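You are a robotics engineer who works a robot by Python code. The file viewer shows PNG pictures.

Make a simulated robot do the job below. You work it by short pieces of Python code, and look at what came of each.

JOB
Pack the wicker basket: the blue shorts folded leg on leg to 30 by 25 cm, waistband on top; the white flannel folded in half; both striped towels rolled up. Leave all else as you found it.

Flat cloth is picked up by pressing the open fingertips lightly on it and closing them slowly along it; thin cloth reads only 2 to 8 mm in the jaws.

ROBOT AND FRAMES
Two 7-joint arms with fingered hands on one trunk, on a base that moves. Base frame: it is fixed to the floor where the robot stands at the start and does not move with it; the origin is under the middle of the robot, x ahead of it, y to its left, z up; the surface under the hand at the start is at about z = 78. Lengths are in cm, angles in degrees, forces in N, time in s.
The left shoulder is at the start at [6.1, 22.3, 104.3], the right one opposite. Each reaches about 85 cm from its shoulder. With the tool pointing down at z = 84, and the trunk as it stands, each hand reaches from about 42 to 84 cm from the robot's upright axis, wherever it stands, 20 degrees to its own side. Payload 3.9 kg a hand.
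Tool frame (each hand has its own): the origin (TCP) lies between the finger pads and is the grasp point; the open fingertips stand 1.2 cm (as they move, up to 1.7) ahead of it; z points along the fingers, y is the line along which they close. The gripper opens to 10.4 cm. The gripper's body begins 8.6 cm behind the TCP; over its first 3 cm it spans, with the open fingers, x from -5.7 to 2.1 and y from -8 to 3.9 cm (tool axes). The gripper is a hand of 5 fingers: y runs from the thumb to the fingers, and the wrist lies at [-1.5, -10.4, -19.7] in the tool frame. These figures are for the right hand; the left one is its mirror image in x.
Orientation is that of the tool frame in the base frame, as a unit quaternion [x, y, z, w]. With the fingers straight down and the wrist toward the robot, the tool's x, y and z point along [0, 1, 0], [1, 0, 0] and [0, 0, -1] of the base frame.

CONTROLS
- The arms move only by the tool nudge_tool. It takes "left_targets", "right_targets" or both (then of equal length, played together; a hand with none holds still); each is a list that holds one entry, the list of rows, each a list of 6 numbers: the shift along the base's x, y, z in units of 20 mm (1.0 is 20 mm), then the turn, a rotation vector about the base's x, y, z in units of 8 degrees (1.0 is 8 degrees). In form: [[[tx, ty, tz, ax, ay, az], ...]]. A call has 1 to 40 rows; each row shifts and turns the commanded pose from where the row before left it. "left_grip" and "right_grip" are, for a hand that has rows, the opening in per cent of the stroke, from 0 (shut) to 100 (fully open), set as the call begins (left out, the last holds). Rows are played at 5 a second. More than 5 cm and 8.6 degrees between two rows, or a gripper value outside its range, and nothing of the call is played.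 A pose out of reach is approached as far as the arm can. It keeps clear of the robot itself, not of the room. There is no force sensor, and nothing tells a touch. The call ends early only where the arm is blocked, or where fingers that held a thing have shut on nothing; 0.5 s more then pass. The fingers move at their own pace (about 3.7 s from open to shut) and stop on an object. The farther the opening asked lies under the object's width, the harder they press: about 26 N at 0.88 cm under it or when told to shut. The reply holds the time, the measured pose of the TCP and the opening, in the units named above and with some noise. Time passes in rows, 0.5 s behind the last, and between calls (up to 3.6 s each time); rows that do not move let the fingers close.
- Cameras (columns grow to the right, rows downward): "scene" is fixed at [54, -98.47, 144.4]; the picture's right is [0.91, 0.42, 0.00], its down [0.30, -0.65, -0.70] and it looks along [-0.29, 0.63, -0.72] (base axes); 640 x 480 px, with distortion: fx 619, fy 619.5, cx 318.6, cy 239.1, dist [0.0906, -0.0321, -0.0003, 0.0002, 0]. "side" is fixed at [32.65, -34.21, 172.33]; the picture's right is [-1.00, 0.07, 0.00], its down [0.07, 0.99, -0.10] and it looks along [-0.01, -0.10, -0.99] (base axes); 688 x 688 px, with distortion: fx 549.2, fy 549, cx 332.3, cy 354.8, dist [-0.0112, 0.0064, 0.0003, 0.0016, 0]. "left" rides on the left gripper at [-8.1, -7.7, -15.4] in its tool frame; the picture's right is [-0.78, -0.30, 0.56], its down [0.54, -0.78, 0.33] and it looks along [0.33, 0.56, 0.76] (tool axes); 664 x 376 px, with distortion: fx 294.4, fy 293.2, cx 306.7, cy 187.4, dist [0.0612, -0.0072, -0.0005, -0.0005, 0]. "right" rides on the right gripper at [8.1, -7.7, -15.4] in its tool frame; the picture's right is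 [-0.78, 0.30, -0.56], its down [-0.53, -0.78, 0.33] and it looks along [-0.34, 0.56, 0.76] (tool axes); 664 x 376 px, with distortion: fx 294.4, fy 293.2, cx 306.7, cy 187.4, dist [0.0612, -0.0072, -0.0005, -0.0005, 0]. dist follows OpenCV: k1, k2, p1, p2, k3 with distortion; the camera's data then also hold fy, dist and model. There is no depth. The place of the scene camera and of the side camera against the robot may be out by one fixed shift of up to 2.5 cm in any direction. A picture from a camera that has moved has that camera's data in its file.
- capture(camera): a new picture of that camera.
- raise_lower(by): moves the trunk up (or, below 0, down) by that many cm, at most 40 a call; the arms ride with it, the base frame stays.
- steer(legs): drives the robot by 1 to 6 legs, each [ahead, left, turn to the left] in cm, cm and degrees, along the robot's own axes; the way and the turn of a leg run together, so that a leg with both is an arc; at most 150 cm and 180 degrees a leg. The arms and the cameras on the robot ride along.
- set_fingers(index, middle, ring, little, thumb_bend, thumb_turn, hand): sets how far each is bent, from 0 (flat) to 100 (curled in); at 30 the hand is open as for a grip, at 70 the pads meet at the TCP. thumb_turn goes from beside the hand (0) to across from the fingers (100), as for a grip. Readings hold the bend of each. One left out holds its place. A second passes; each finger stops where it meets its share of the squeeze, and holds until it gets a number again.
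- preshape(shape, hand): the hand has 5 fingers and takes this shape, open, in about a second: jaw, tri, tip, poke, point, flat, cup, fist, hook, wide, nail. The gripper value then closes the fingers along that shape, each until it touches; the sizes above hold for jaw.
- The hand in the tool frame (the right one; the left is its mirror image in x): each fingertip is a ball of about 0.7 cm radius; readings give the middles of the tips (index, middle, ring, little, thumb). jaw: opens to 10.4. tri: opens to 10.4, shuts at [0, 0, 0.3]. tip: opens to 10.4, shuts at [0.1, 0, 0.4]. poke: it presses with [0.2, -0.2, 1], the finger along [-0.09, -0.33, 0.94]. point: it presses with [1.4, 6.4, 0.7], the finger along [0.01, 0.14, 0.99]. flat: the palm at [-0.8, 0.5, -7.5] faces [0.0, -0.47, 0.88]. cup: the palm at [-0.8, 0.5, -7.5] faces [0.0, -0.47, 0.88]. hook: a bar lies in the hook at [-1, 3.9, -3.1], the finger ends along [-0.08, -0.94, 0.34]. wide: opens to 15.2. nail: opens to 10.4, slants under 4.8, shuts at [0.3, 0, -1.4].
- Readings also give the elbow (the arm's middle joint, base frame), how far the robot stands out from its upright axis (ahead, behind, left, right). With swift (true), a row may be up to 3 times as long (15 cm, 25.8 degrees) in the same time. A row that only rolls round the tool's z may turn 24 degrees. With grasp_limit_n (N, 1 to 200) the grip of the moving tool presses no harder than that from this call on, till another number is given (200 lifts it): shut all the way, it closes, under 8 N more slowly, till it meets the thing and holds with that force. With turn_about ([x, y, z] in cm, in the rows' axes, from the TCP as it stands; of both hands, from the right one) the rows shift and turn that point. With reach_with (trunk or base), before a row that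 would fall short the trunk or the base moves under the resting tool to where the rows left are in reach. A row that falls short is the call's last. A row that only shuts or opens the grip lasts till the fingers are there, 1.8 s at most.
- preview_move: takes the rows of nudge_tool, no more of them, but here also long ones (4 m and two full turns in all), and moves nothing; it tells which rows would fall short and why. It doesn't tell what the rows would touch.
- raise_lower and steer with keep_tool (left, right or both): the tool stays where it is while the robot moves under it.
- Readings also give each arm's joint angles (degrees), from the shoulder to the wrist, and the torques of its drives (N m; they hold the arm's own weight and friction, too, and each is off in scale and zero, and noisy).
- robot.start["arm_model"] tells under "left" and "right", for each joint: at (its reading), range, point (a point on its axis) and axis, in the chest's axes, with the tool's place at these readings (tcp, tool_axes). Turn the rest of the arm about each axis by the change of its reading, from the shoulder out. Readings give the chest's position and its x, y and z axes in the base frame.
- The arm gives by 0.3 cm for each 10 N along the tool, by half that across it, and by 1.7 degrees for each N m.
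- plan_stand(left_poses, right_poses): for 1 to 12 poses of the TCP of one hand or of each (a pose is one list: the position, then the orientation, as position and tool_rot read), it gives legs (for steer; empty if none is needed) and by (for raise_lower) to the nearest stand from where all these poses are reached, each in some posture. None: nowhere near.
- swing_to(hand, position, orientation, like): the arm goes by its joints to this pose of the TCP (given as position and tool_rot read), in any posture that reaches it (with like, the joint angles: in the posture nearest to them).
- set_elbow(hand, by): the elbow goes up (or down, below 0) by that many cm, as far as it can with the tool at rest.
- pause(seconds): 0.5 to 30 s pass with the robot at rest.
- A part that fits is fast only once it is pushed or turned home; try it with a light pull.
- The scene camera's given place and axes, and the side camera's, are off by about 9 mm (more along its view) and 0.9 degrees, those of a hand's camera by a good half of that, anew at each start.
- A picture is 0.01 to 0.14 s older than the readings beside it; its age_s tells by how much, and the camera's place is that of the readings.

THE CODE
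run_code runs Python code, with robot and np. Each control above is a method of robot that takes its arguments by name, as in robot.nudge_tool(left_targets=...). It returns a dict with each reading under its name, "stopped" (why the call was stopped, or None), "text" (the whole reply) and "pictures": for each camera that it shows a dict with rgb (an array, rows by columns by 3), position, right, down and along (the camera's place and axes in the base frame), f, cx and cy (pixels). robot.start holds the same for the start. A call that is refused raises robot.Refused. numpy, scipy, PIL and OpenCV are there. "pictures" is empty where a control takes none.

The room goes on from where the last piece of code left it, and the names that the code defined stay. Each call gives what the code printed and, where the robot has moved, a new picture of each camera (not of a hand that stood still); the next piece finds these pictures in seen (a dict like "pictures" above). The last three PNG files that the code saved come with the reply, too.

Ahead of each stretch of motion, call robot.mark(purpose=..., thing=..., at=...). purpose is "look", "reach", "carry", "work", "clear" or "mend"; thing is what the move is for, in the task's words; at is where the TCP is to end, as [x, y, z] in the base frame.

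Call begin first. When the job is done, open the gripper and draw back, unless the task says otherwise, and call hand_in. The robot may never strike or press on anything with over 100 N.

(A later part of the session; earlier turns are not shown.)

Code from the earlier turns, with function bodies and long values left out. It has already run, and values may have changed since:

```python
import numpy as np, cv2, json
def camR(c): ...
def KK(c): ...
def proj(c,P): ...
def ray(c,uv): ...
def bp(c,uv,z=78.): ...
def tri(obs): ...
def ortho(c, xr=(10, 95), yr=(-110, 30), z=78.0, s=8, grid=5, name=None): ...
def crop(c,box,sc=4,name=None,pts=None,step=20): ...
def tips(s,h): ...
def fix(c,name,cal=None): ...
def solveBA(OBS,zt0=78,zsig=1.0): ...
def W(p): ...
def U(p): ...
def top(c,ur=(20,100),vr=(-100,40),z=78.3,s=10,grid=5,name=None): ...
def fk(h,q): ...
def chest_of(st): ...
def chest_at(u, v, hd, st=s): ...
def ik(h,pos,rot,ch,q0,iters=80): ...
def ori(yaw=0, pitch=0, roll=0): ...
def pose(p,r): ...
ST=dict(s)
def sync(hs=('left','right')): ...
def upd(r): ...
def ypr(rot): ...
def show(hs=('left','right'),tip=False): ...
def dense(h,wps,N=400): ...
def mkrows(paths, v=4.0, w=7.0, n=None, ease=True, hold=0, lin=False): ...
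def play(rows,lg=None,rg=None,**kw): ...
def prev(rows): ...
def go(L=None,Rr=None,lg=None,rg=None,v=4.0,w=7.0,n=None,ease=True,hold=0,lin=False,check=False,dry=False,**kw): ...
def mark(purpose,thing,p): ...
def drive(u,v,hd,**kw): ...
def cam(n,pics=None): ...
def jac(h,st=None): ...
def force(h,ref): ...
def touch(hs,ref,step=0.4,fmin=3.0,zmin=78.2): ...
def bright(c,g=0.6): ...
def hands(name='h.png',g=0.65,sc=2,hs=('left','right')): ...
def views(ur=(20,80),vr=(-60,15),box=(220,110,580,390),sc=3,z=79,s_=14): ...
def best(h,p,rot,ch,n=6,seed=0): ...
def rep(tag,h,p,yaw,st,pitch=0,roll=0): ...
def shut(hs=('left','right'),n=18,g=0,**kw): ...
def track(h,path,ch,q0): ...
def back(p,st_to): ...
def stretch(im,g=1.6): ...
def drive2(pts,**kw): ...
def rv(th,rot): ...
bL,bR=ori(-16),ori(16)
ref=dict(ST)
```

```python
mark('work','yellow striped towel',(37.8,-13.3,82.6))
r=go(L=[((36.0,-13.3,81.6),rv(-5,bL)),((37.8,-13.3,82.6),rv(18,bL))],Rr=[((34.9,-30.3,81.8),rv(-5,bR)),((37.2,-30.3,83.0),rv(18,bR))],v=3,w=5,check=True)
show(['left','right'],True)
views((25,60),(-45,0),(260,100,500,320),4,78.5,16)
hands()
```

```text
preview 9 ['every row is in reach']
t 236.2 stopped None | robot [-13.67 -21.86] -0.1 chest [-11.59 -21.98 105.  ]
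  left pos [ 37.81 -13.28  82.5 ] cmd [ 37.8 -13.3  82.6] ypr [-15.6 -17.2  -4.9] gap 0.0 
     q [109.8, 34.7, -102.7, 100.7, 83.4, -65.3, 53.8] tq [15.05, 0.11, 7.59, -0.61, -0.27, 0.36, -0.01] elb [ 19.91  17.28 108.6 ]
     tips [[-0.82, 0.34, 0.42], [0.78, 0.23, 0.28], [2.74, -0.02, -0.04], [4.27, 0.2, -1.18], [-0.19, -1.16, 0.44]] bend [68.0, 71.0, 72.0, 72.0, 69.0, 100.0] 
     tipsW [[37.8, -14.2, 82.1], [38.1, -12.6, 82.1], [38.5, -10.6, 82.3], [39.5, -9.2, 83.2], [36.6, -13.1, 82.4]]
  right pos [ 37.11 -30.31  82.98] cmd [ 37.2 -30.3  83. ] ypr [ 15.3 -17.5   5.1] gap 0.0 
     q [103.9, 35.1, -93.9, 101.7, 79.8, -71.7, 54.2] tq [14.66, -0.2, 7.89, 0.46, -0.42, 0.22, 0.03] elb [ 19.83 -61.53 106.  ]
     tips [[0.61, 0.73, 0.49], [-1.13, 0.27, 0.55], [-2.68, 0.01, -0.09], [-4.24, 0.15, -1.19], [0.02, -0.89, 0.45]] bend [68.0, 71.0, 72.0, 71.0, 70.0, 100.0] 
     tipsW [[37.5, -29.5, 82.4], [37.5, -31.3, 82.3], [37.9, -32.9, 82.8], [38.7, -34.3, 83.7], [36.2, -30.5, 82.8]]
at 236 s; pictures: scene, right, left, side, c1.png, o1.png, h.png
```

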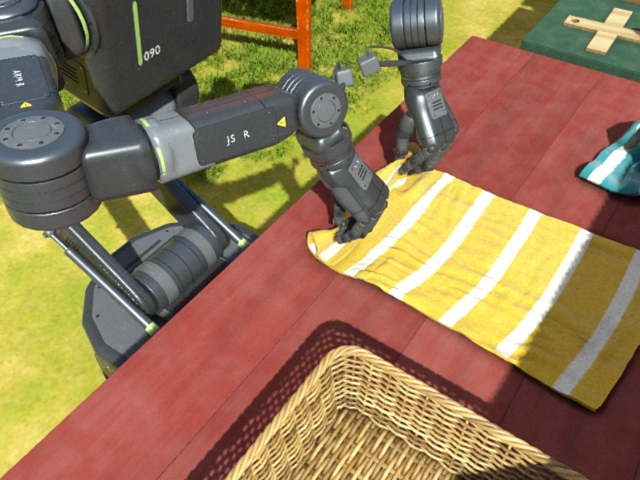

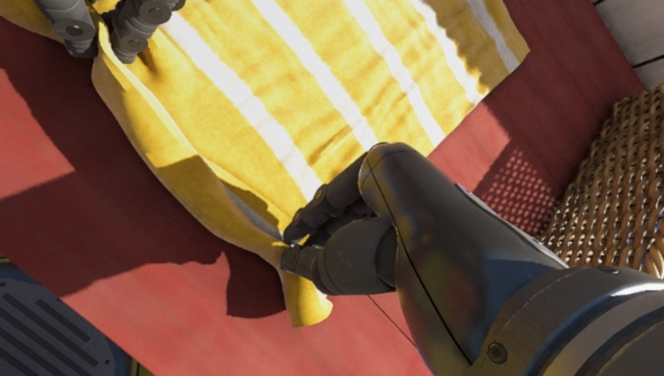

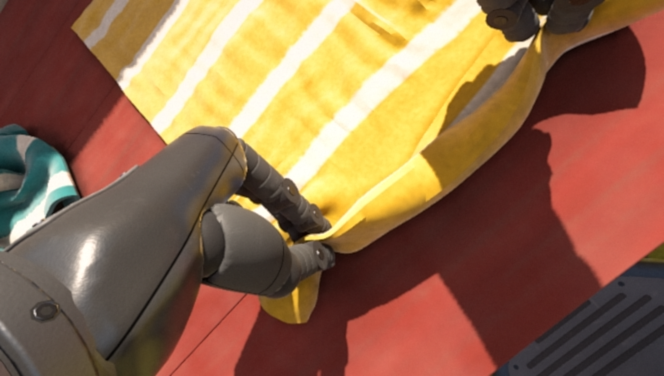

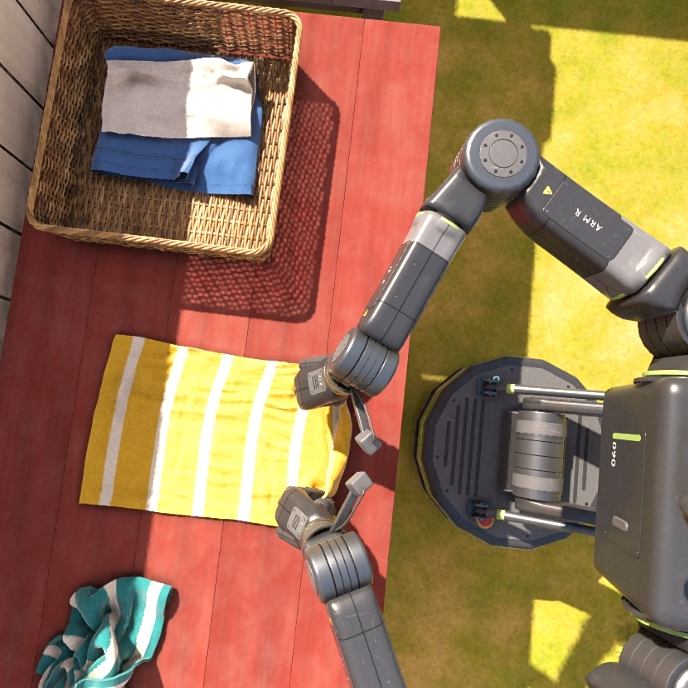

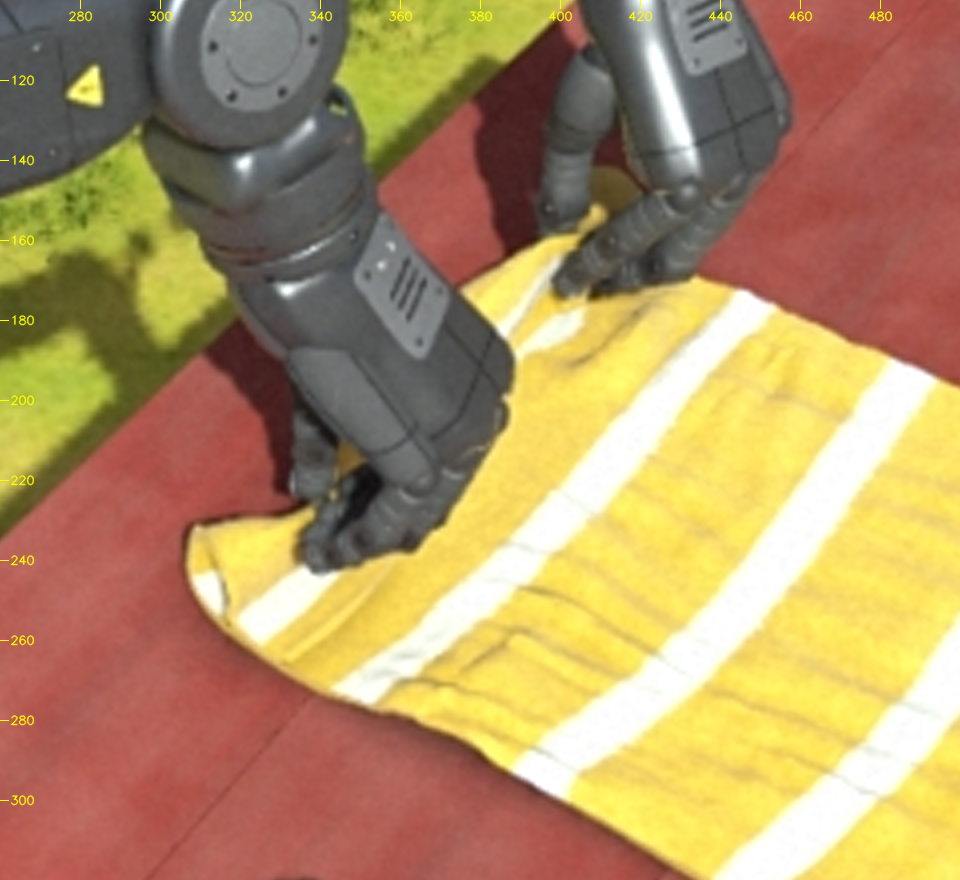

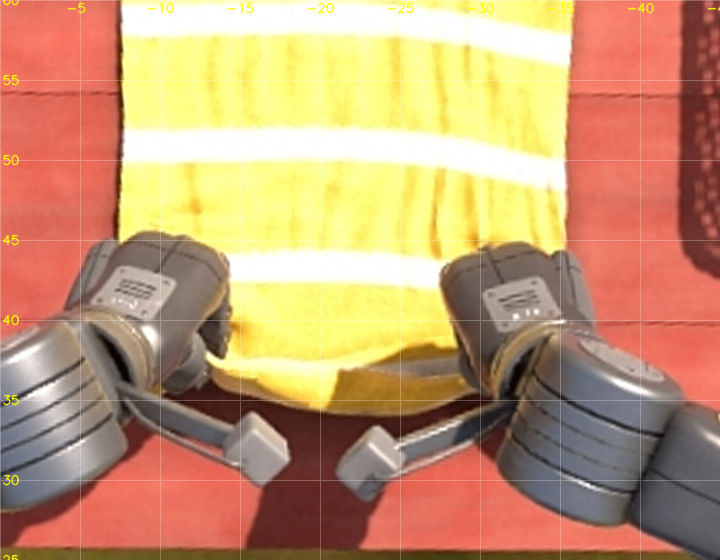

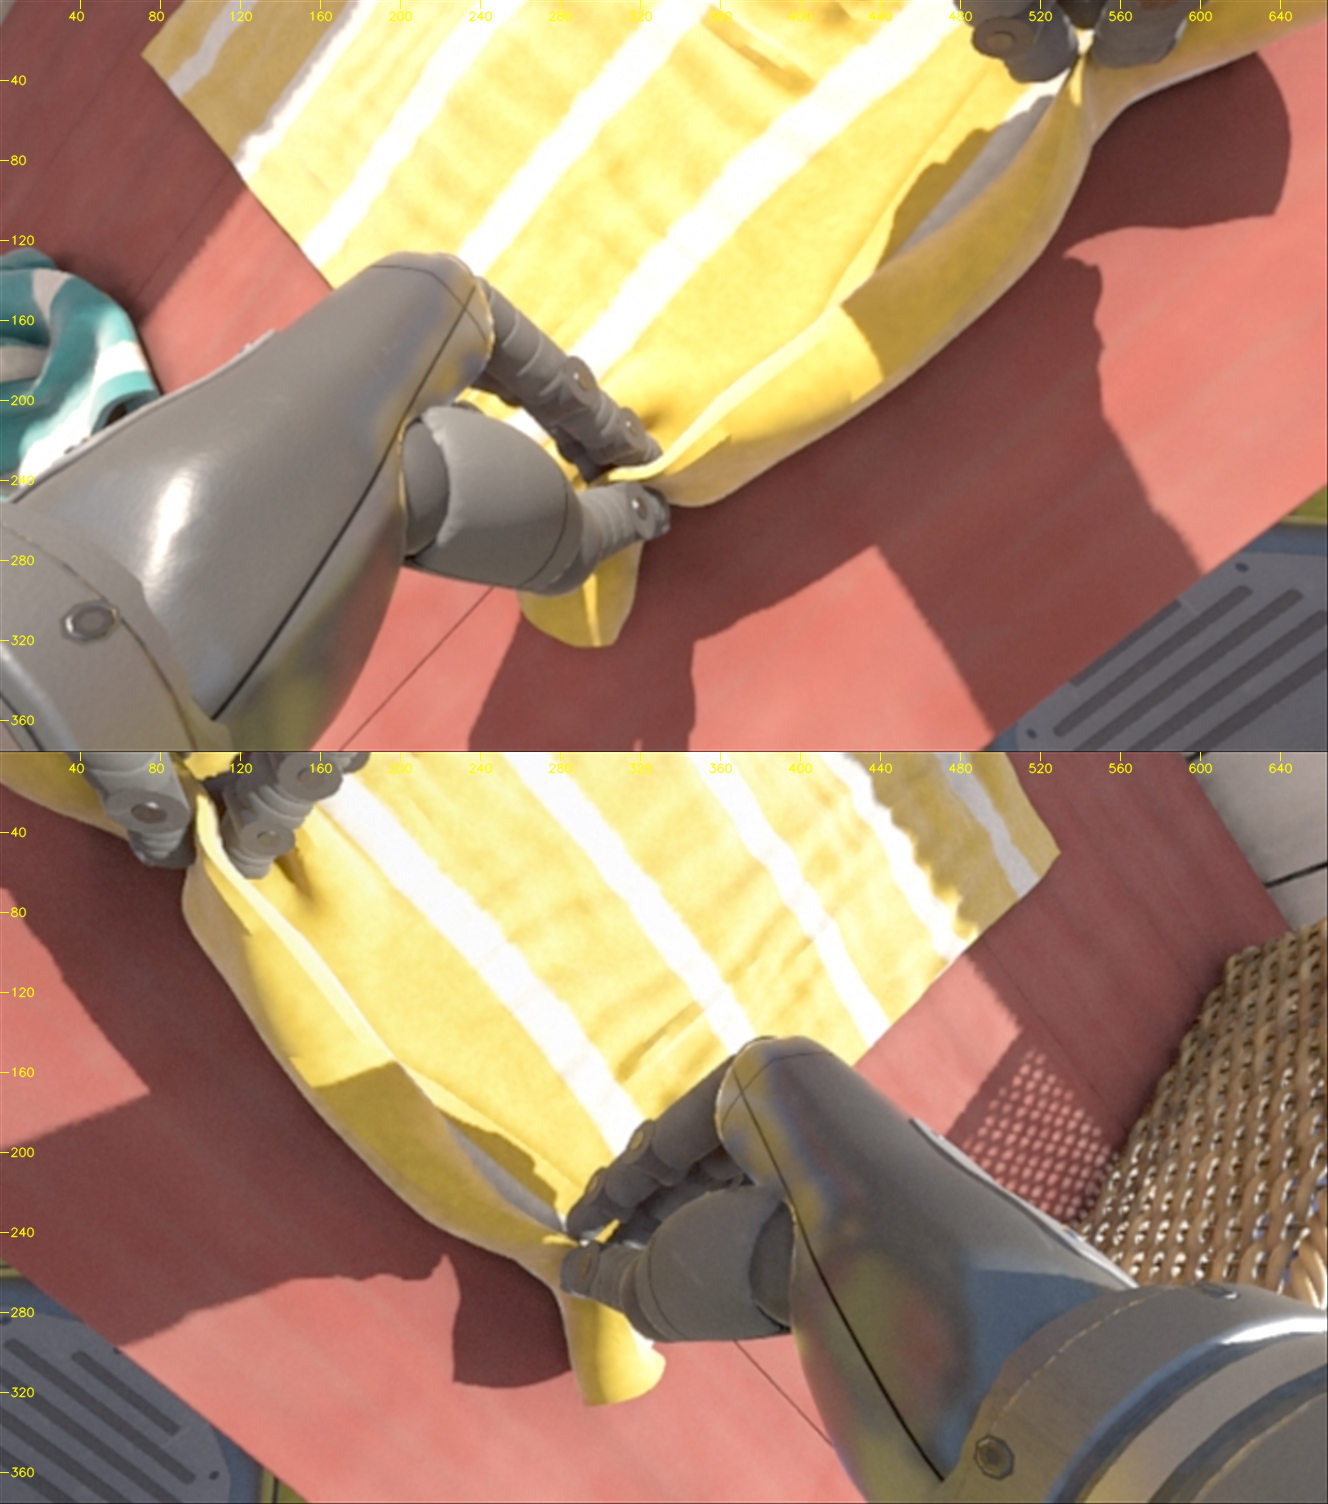

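```python
mark('work','yellow striped towel',(42.8,-13.3,80.9))
r=go(L=[((40.6,-13.3,82.6),rv(32,bL)),((42.8,-13.3,81.0),rv(44,bL))],Rr=[((40.0,-30.3,82.9),rv(32,bR)),((42.2,-30.3,81.1),rv(44,bR))],v=3,w=5,check=True)
show(['left','right'],True)
views((25,60),(-45,0),(260,100,500,320),4,78.5,16)
hands()
```

```text
preview 6 ['every row is in reach']
t 238.9 stopped None | robot [-13.67 -21.86] -0.1 chest [-11.51 -21.98 105.  ]
  left pos [ 42.77 -13.34  81.01] cmd [ 42.8 -13.3  81. ] ypr [-11.7 -42.6 -11. ] gap 0.0 
     q [101.3, 16.8, -97.6, 54.7, 107.4, -85.0, 24.4] tq [19.13, 0.44, 6.2, 0.15, 0.2, 0.1, 0.07] elb [ 24.07   7.88 104.8 ]
     tips [[-0.64, 0.28, 0.37], [0.78, 0.23, 0.28], [2.74, -0.02, -0.04], [4.27, 0.2, -1.18], [-0.19, -1.16, 0.44]] bend [69.0, 71.0, 72.0, 72.0, 69.0, 100.0] 
     tipsW [[42.6, -14.0, 80.7], [42.9, -12.7, 80.5], [43.3, -10.7, 80.5], [44.6, -9.3, 80.9], [41.6, -13.2, 81.5]]
  right pos [ 42.18 -30.35  81.11] cmd [ 42.2 -30.3  81.1] ypr [ 11.7 -43.   11.1] gap 0.0 
     q [98.3, 17.1, -90.6, 56.0, 101.6, -88.3, 26.1] tq [18.13, -0.15, 6.42, 0.77, 0.23, 0.01, 0.02] elb [ 23.89 -52.04 103.3 ]
     tips [[0.61, 0.73, 0.49], [-1.13, 0.21, 0.57], [-2.68, 0.01, -0.09], [-4.24, 0.15, -1.19], [0.02, -0.89, 0.45]] bend [68.0, 71.0, 72.0, 71.0, 70.0, 100.0] 
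     tipsW [[42.2, -29.6, 80.4], [42.2, -31.4, 80.3], [42.8, -32.9, 80.7], [44.0, -34.4, 81.0], [41.3, -30.6, 81.4]]
at 239 s; pictures: scene, right, left, side, c1.png, o1.png, h.png
```

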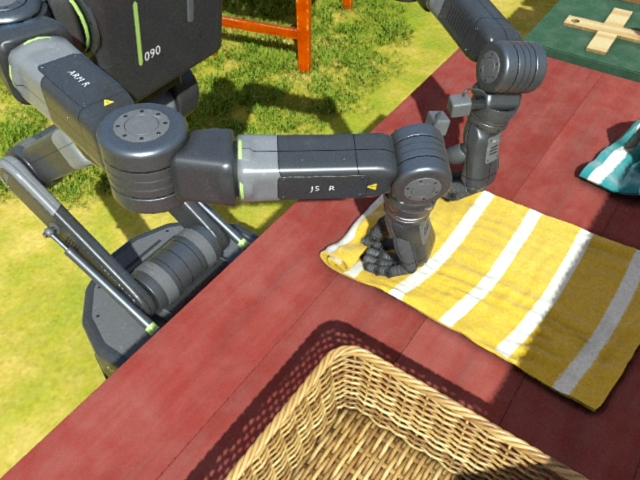

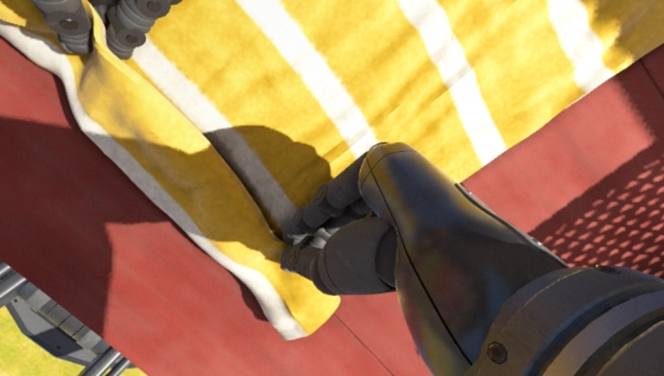

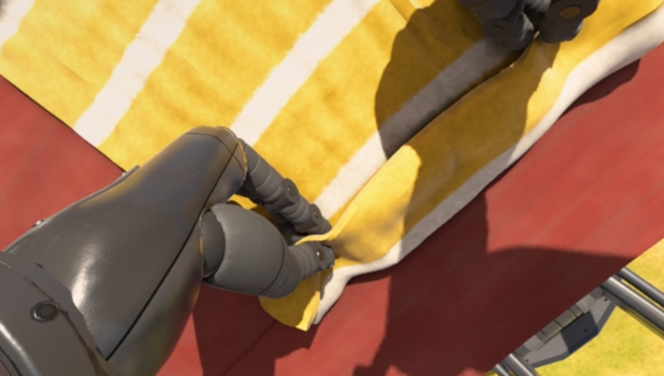

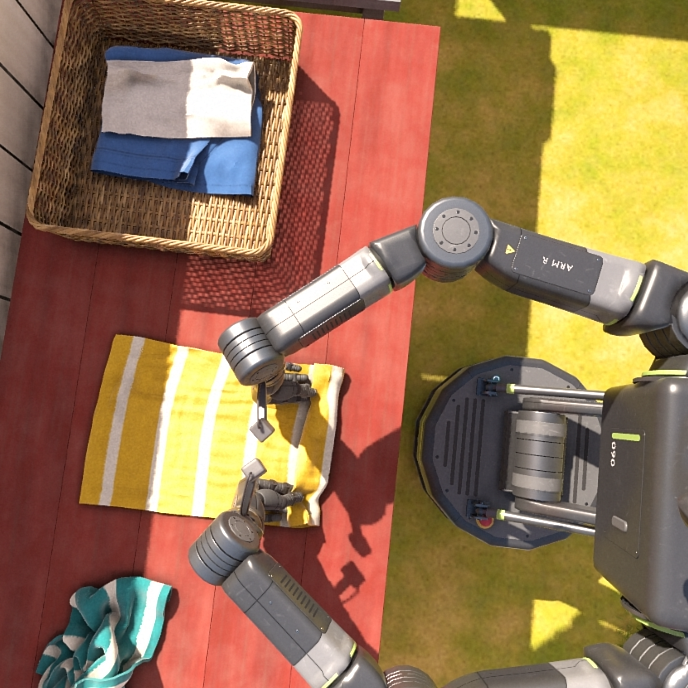

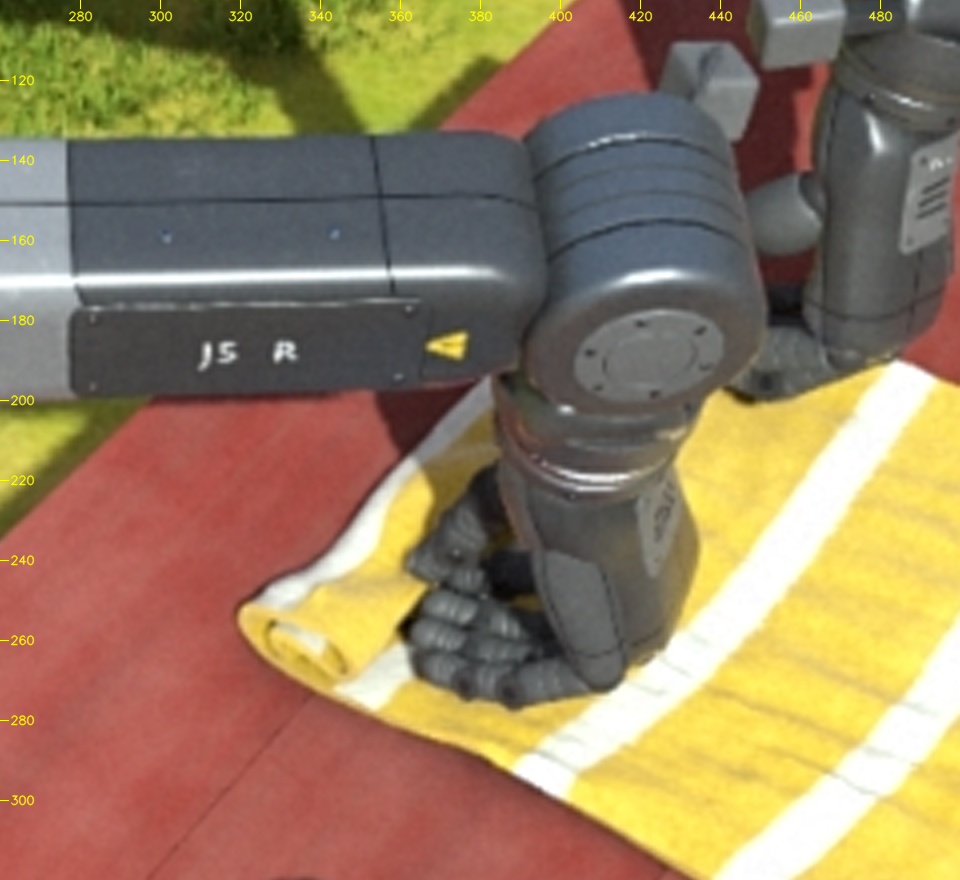

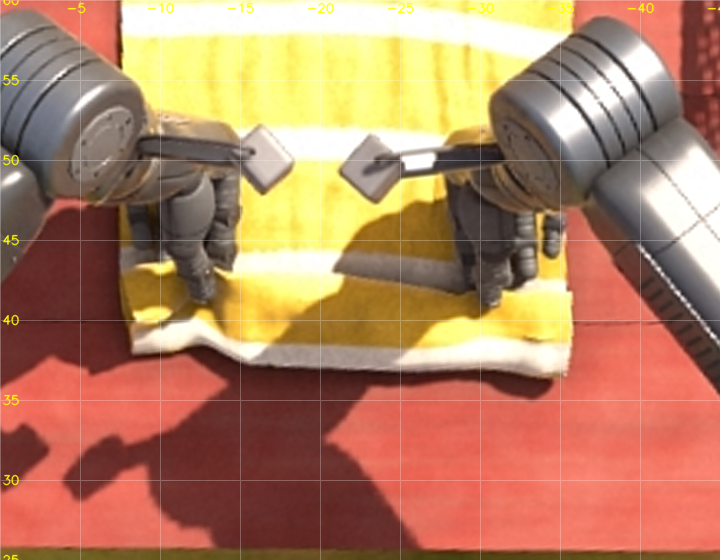

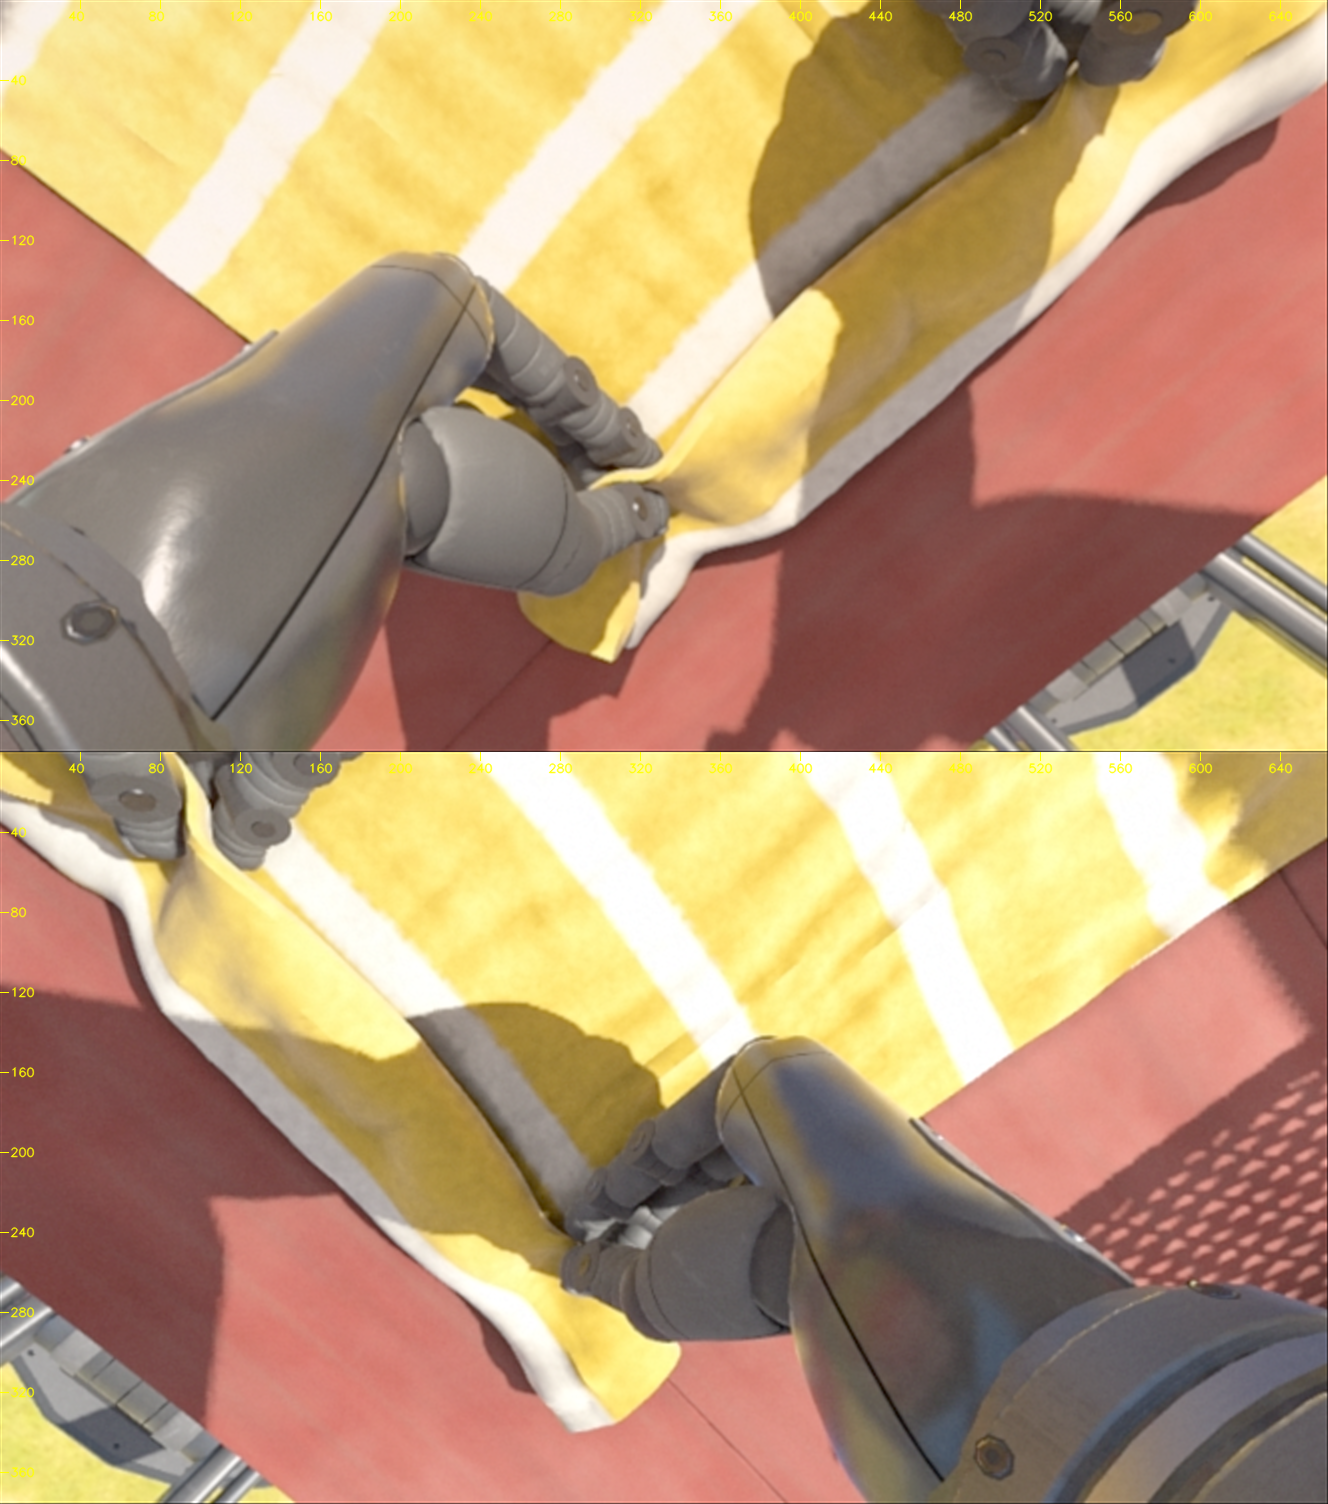

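```python
mark('work','yellow striped towel',(47,-13.3,81.3))
r=go(L=[((44.8,-13.3,81.5),rv(28,bL)),((47.0,-13.3,81.3),rv(8,bL)),((47.5,-13.3,84.5),rv(-5,bL)),((42,-13.3,88),ori(-16,16)),((35,-13.3,88),ori(-16,22))],
     Rr=[((44.2,-30.3,81.6),rv(28,bR)),((46.0,-30.3,81.4),rv(8,bR)),((46.5,-30.3,84.5),rv(-5,bR)),((41,-30.3,88),ori(16,16)),((34,-30.3,88),ori(16,22))],lg=35,rg=35,v=3,w=5,check=True)
upd(robot.preshape(shape='flat',hand='left'));upd(robot.preshape(shape='flat',hand='right'))
show(['left','right'],True)
views((25,60),(-45,0),(260,100,500,320),4,78.5,16)
hands()
```

```text
preview 17 ['every row is in reach']
t 244.6 stopped None | robot [-13.67 -21.86] -0.1 chest [-11.68 -21.98 104.99]
  left pos [ 34.93 -13.33  88.05] cmd [ 35.  -13.3  88. ] ypr [-15.9  22.    0. ] gap 0.0 
     q [109.6, 46.0, -104.4, 135.3, 28.6, -70.2, 89.9] tq [12.17, -0.41, 6.7, 0.32, -1.07, 0.02, 0.04] elb [ 16.11  22.48 107.8 ]
     tips [[-1.26, 9.76, -2.58], [1.05, 10.56, -1.84], [3.33, 9.71, -2.42], [5.37, 7.42, -3.37], [-4.17, 5.65, -4.71]] bend [0.0, 0.0, 0.0, 1.0, 32.0, 0.0] 
     tipsW [[42.4, -16.8, 94.1], [44.0, -14.8, 93.7], [43.6, -12.4, 93.9], [41.8, -9.7, 94.0], [37.1, -18.3, 94.5]]
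  right pos [ 33.96 -30.32  87.99] cmd [ 34.  -30.3  88. ] ypr [15.8 22.   0. ] gap 9.61 
     q [101.6, 46.2, -95.9, 136.8, 28.2, -74.8, 85.5] tq [11.37, -0.32, 7.01, 0.92, -1.38, 0.07, 0.07] elb [ 16.09 -66.59 104.7 ]
     tips [[1.13, 9.37, -2.16], [-1.05, 10.46, -1.86], [-3.23, 9.38, -2.06], [-5.39, 7.31, -3.3], [4.69, 5.34, -4.69]] bend [2.0, 1.0, 3.0, 5.0, 33.0, 7.0] 
     tipsW [[41.2, -27.1, 93.5], [42.9, -28.9, 93.6], [42.5, -31.3, 93.4], [40.8, -34.0, 93.8], [35.8, -24.9, 94.3]]
at 245 s; pictures: scene, right, left, side, c1.png, o1.png, h.png
```

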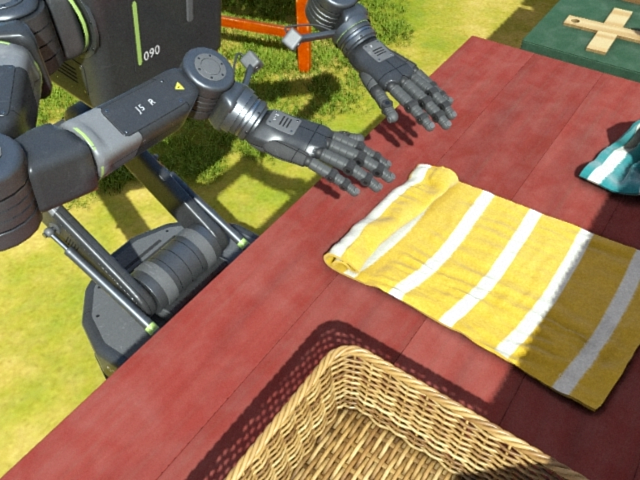

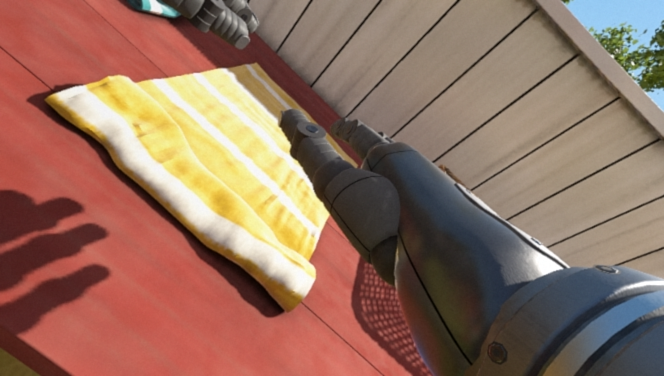

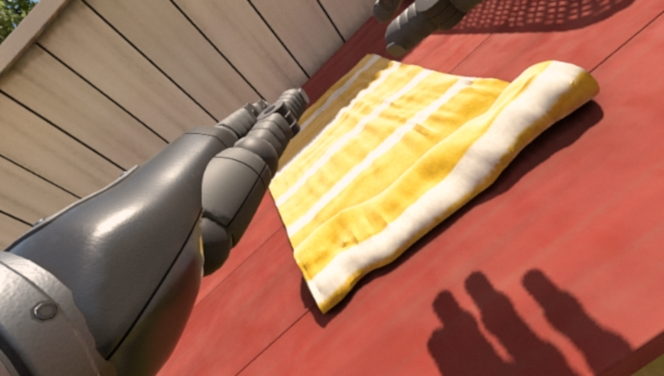

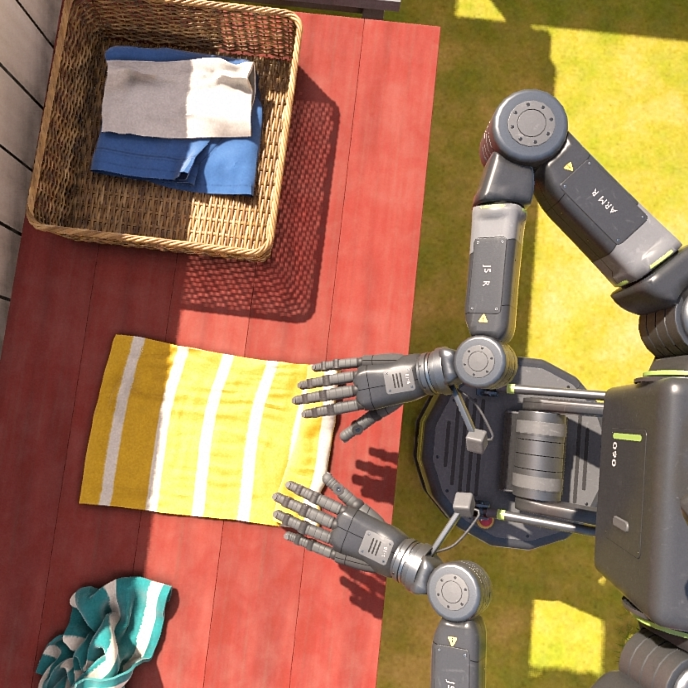

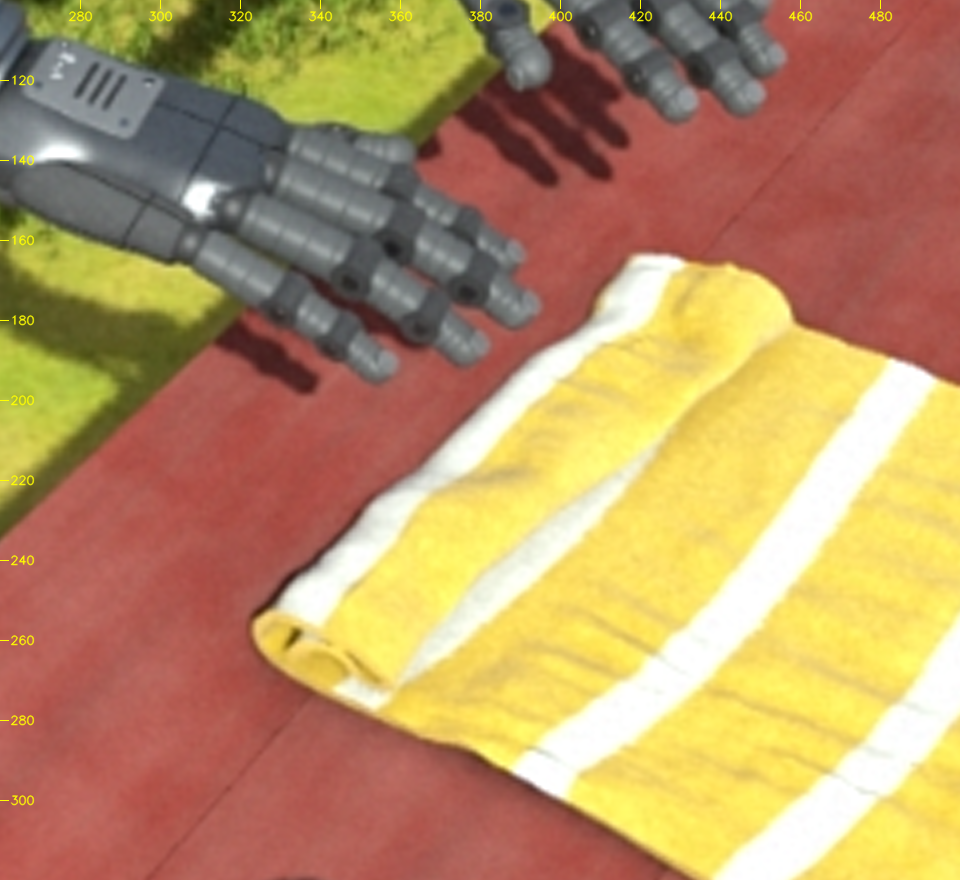

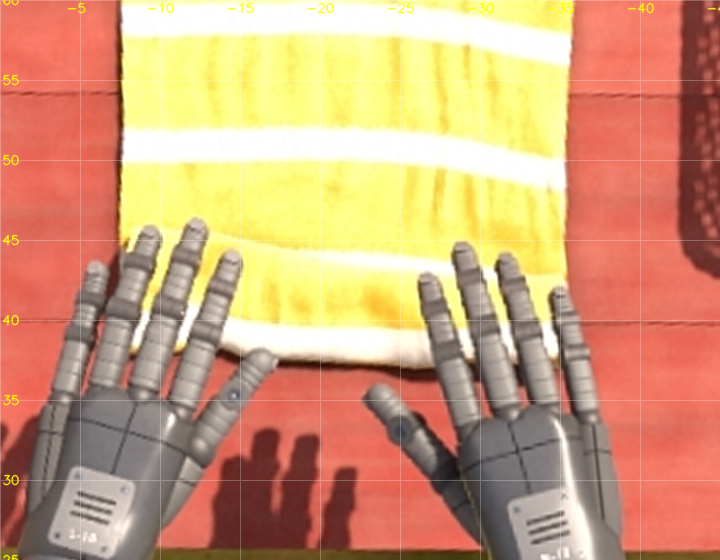

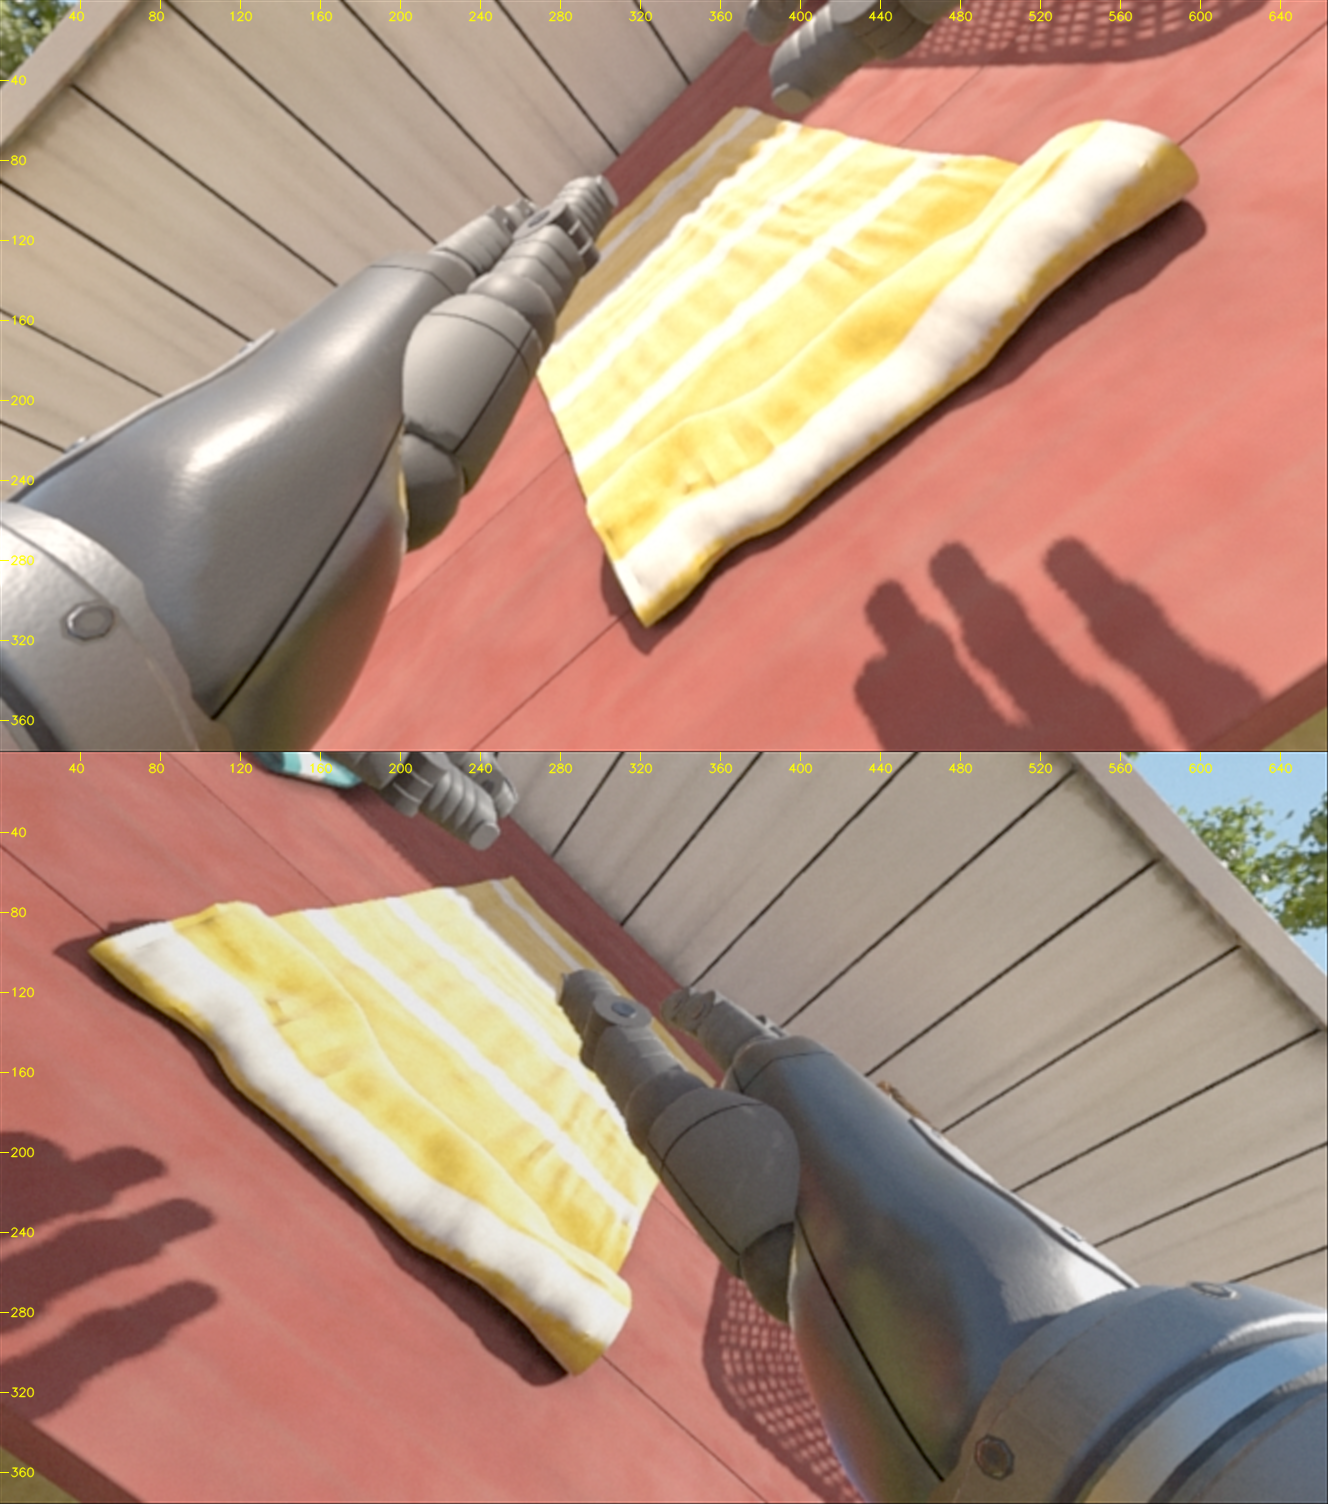

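```python
cl,cr,cs=cam('left'),cam('right'),cam('scene')
crop(bright(cl,0.9),(260,40,620,340),3,'a.png');crop(bright(cr,0.9),(20,50,340,330),3,'b.png');crop(cs,(310,150,470,290),6,'c1.png')
```

```text
at 245 s; pictures: a.png, b.png, c1.png
```

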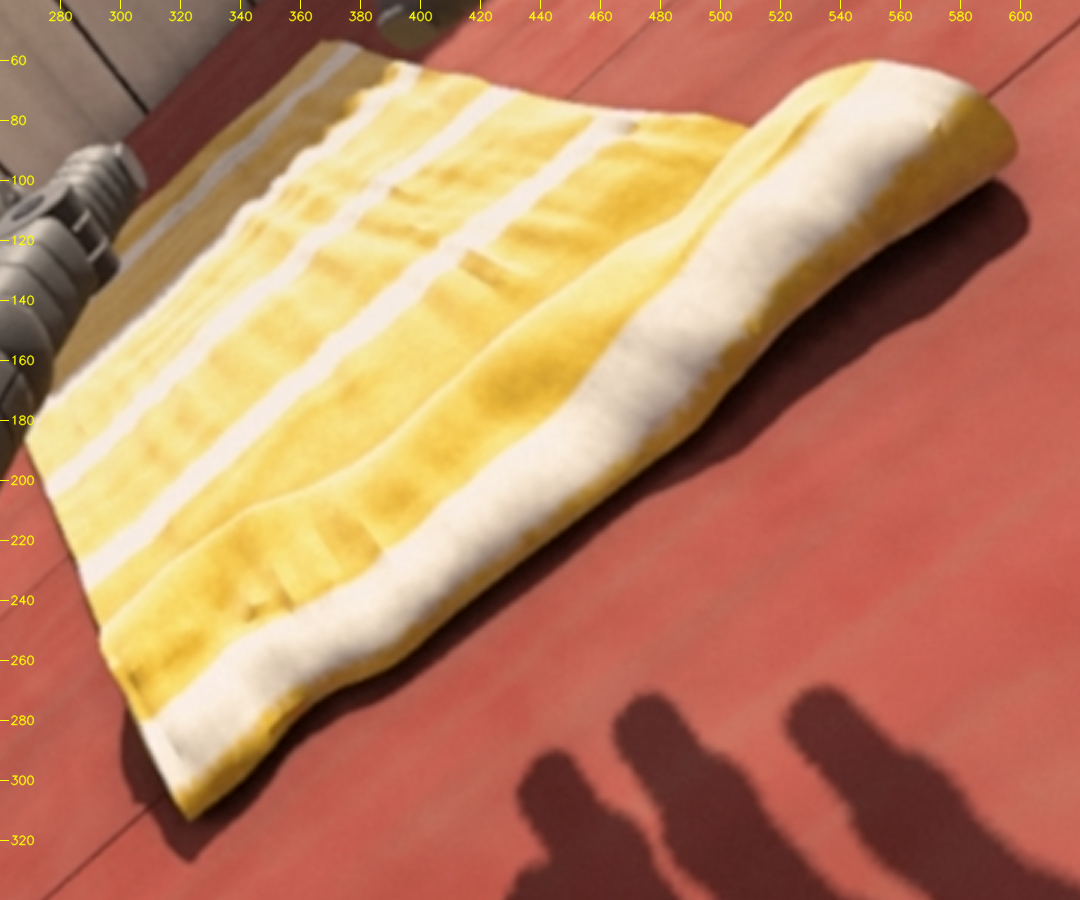

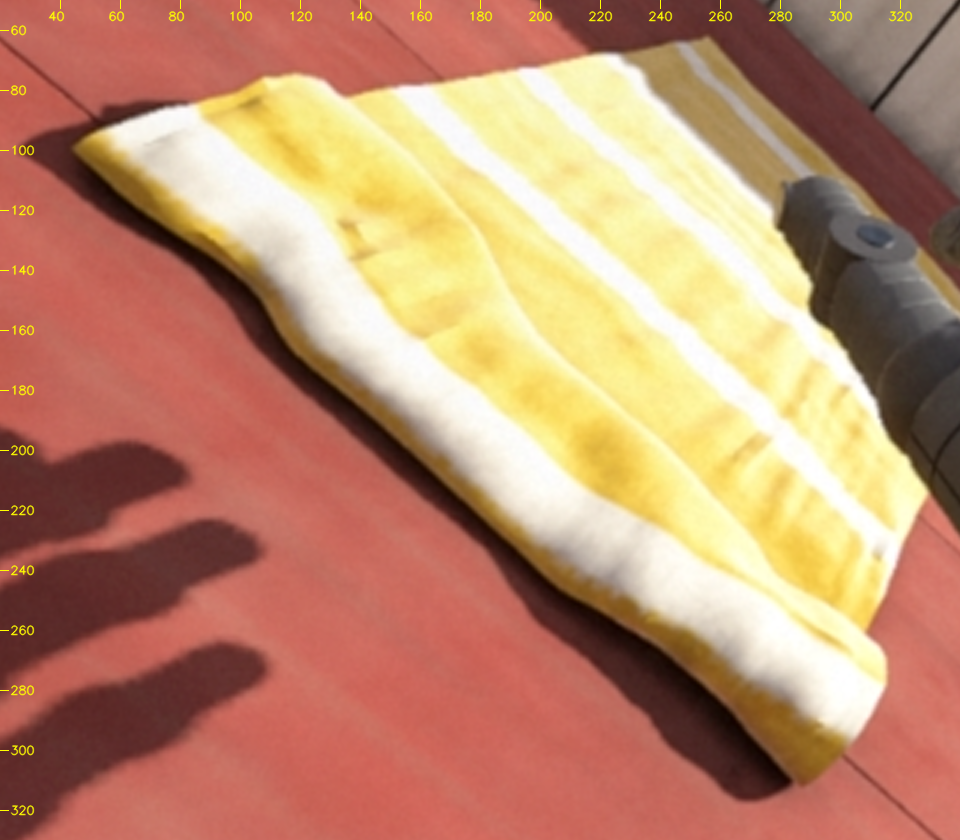

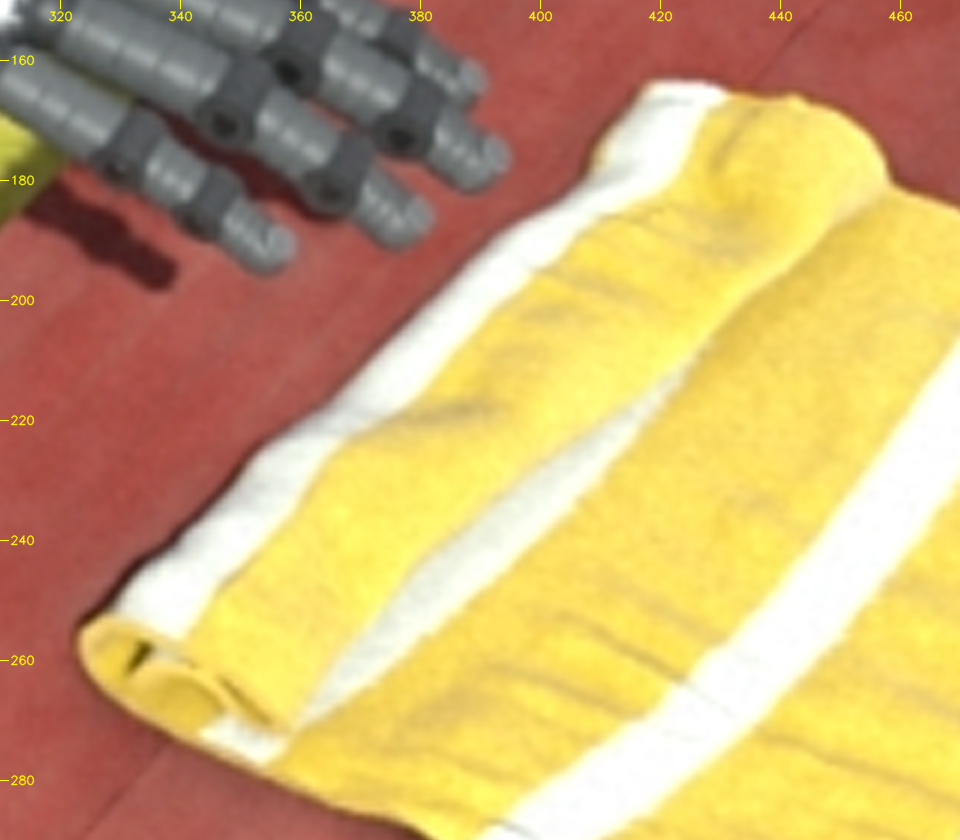

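```python
for a,b in [((312,279),(84,85)),((344,244),(136,125)),((357,243),(139,135)),((387,223),(159,162)),((553,61),(315,277)),((580,72),(304,298)),((430,168),(220,201)),((415,126),(275,196)),((470,82),(313,233))]:
    P,e=tri([(cl,a),(cr,b)]);print(U(P).round(2),np.round(e,2))
```

```text
[39.28 -9.5  81.25] [0.05 0.05]
[ 41.24 -13.39  79.9 ] [0. 0.]
[ 40.37 -14.46  79.89] [0.11 0.11]
[ 39.16 -17.7   80.34] [0.02 0.02]
[ 38.96 -34.74  82.27] [0.14 0.14]
[ 37.63 -35.14  80.89] [0.06 0.06]
[ 40.43 -23.73  80.51] [0.11 0.11]
[ 48.5  -27.47  79.29] [0. 0.]
[ 46.53 -33.52  80.31] [0.1 0.1]
at 245 s; pictures: none, as the robot has not moved
```

```python
fL,fR=ori(-16,26),ori(16,26)
mark('work','yellow striped towel',(46,-13.3,74.4))
ref=dict(ST)
r=go(L=[((33.8,-13.3,78),fL),((34.2,-13.3,74.5),fL),((36.5,-13.3,74.15),fL),((46,-13.3,74.4),fL)],Rr=[((32.8,-30.3,78),fR),((33.2,-30.3,74.6),fR),((35.5,-30.3,74.25),fR),((45,-30.3,74.5),fR)],v=2.2,check=True)
show(['left','right'],True);print(force('left',ref),force('right',ref))
views((25,80),(-45,0),(260,120,540,340),4,78.5,14)
hands()
```

```text
preview 14 ['every row is in reach']
t 248.0 stopped None | robot [-13.67 -21.86] -0.1 chest [-11.6  -21.98 104.94]
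  left pos [ 45.93 -13.32  74.47] cmd [ 46.  -13.3  74.4] ypr [-15.9  25.9   0. ] gap 0.0 
     q [93.4, 37.7, -112.5, 106.7, 2.8, -51.4, 99.7] tq [14.21, -0.13, 7.43, 1.56, -0.98, -0.22, 0.08] elb [ 18.91  18.82 100.4 ]
     tips [[-1.26, 9.76, -2.58], [1.05, 10.56, -1.84], [3.33, 9.71, -2.42], [5.43, 7.55, -3.57], [-3.98, 5.68, -4.72]] bend [0.0, 0.0, 0.0, 0.0, 70.0, 0.0] 
     tipsW [[52.9, -16.6, 81.0], [54.6, -14.7, 80.7], [54.2, -12.2, 80.9], [52.5, -9.5, 81.0], [47.8, -18.0, 81.2]]
  right pos [ 44.97 -30.35  74.53] cmd [ 45.  -30.3  74.5] ypr [16. 26.  0.] gap 9.61 
     q [87.5, 39.2, -105.2, 108.5, 2.7, -53.2, 93.6] tq [13.72, 0.34, 7.82, 1.89, -1.27, -0.1, 0.07] elb [ 17.86 -63.52  97.9 ]
     tips [[1.12, 9.6, -2.4], [-1.1, 10.65, -1.88], [-3.19, 9.79, -2.45], [-5.49, 7.56, -3.66], [4.04, 5.73, -4.71]] bend [0.0, 0.0, 0.0, 0.0, 70.0, 0.0] 
     tipsW [[51.9, -27.2, 80.9], [53.7, -29.0, 80.9], [53.3, -31.3, 81.0], [51.5, -34.2, 81.1], [46.8, -25.6, 81.3]]
-2.901894956536212 -3.2882443522843197
at 248 s; pictures: scene, right, left, side, c1.png, o1.png, h.png
```

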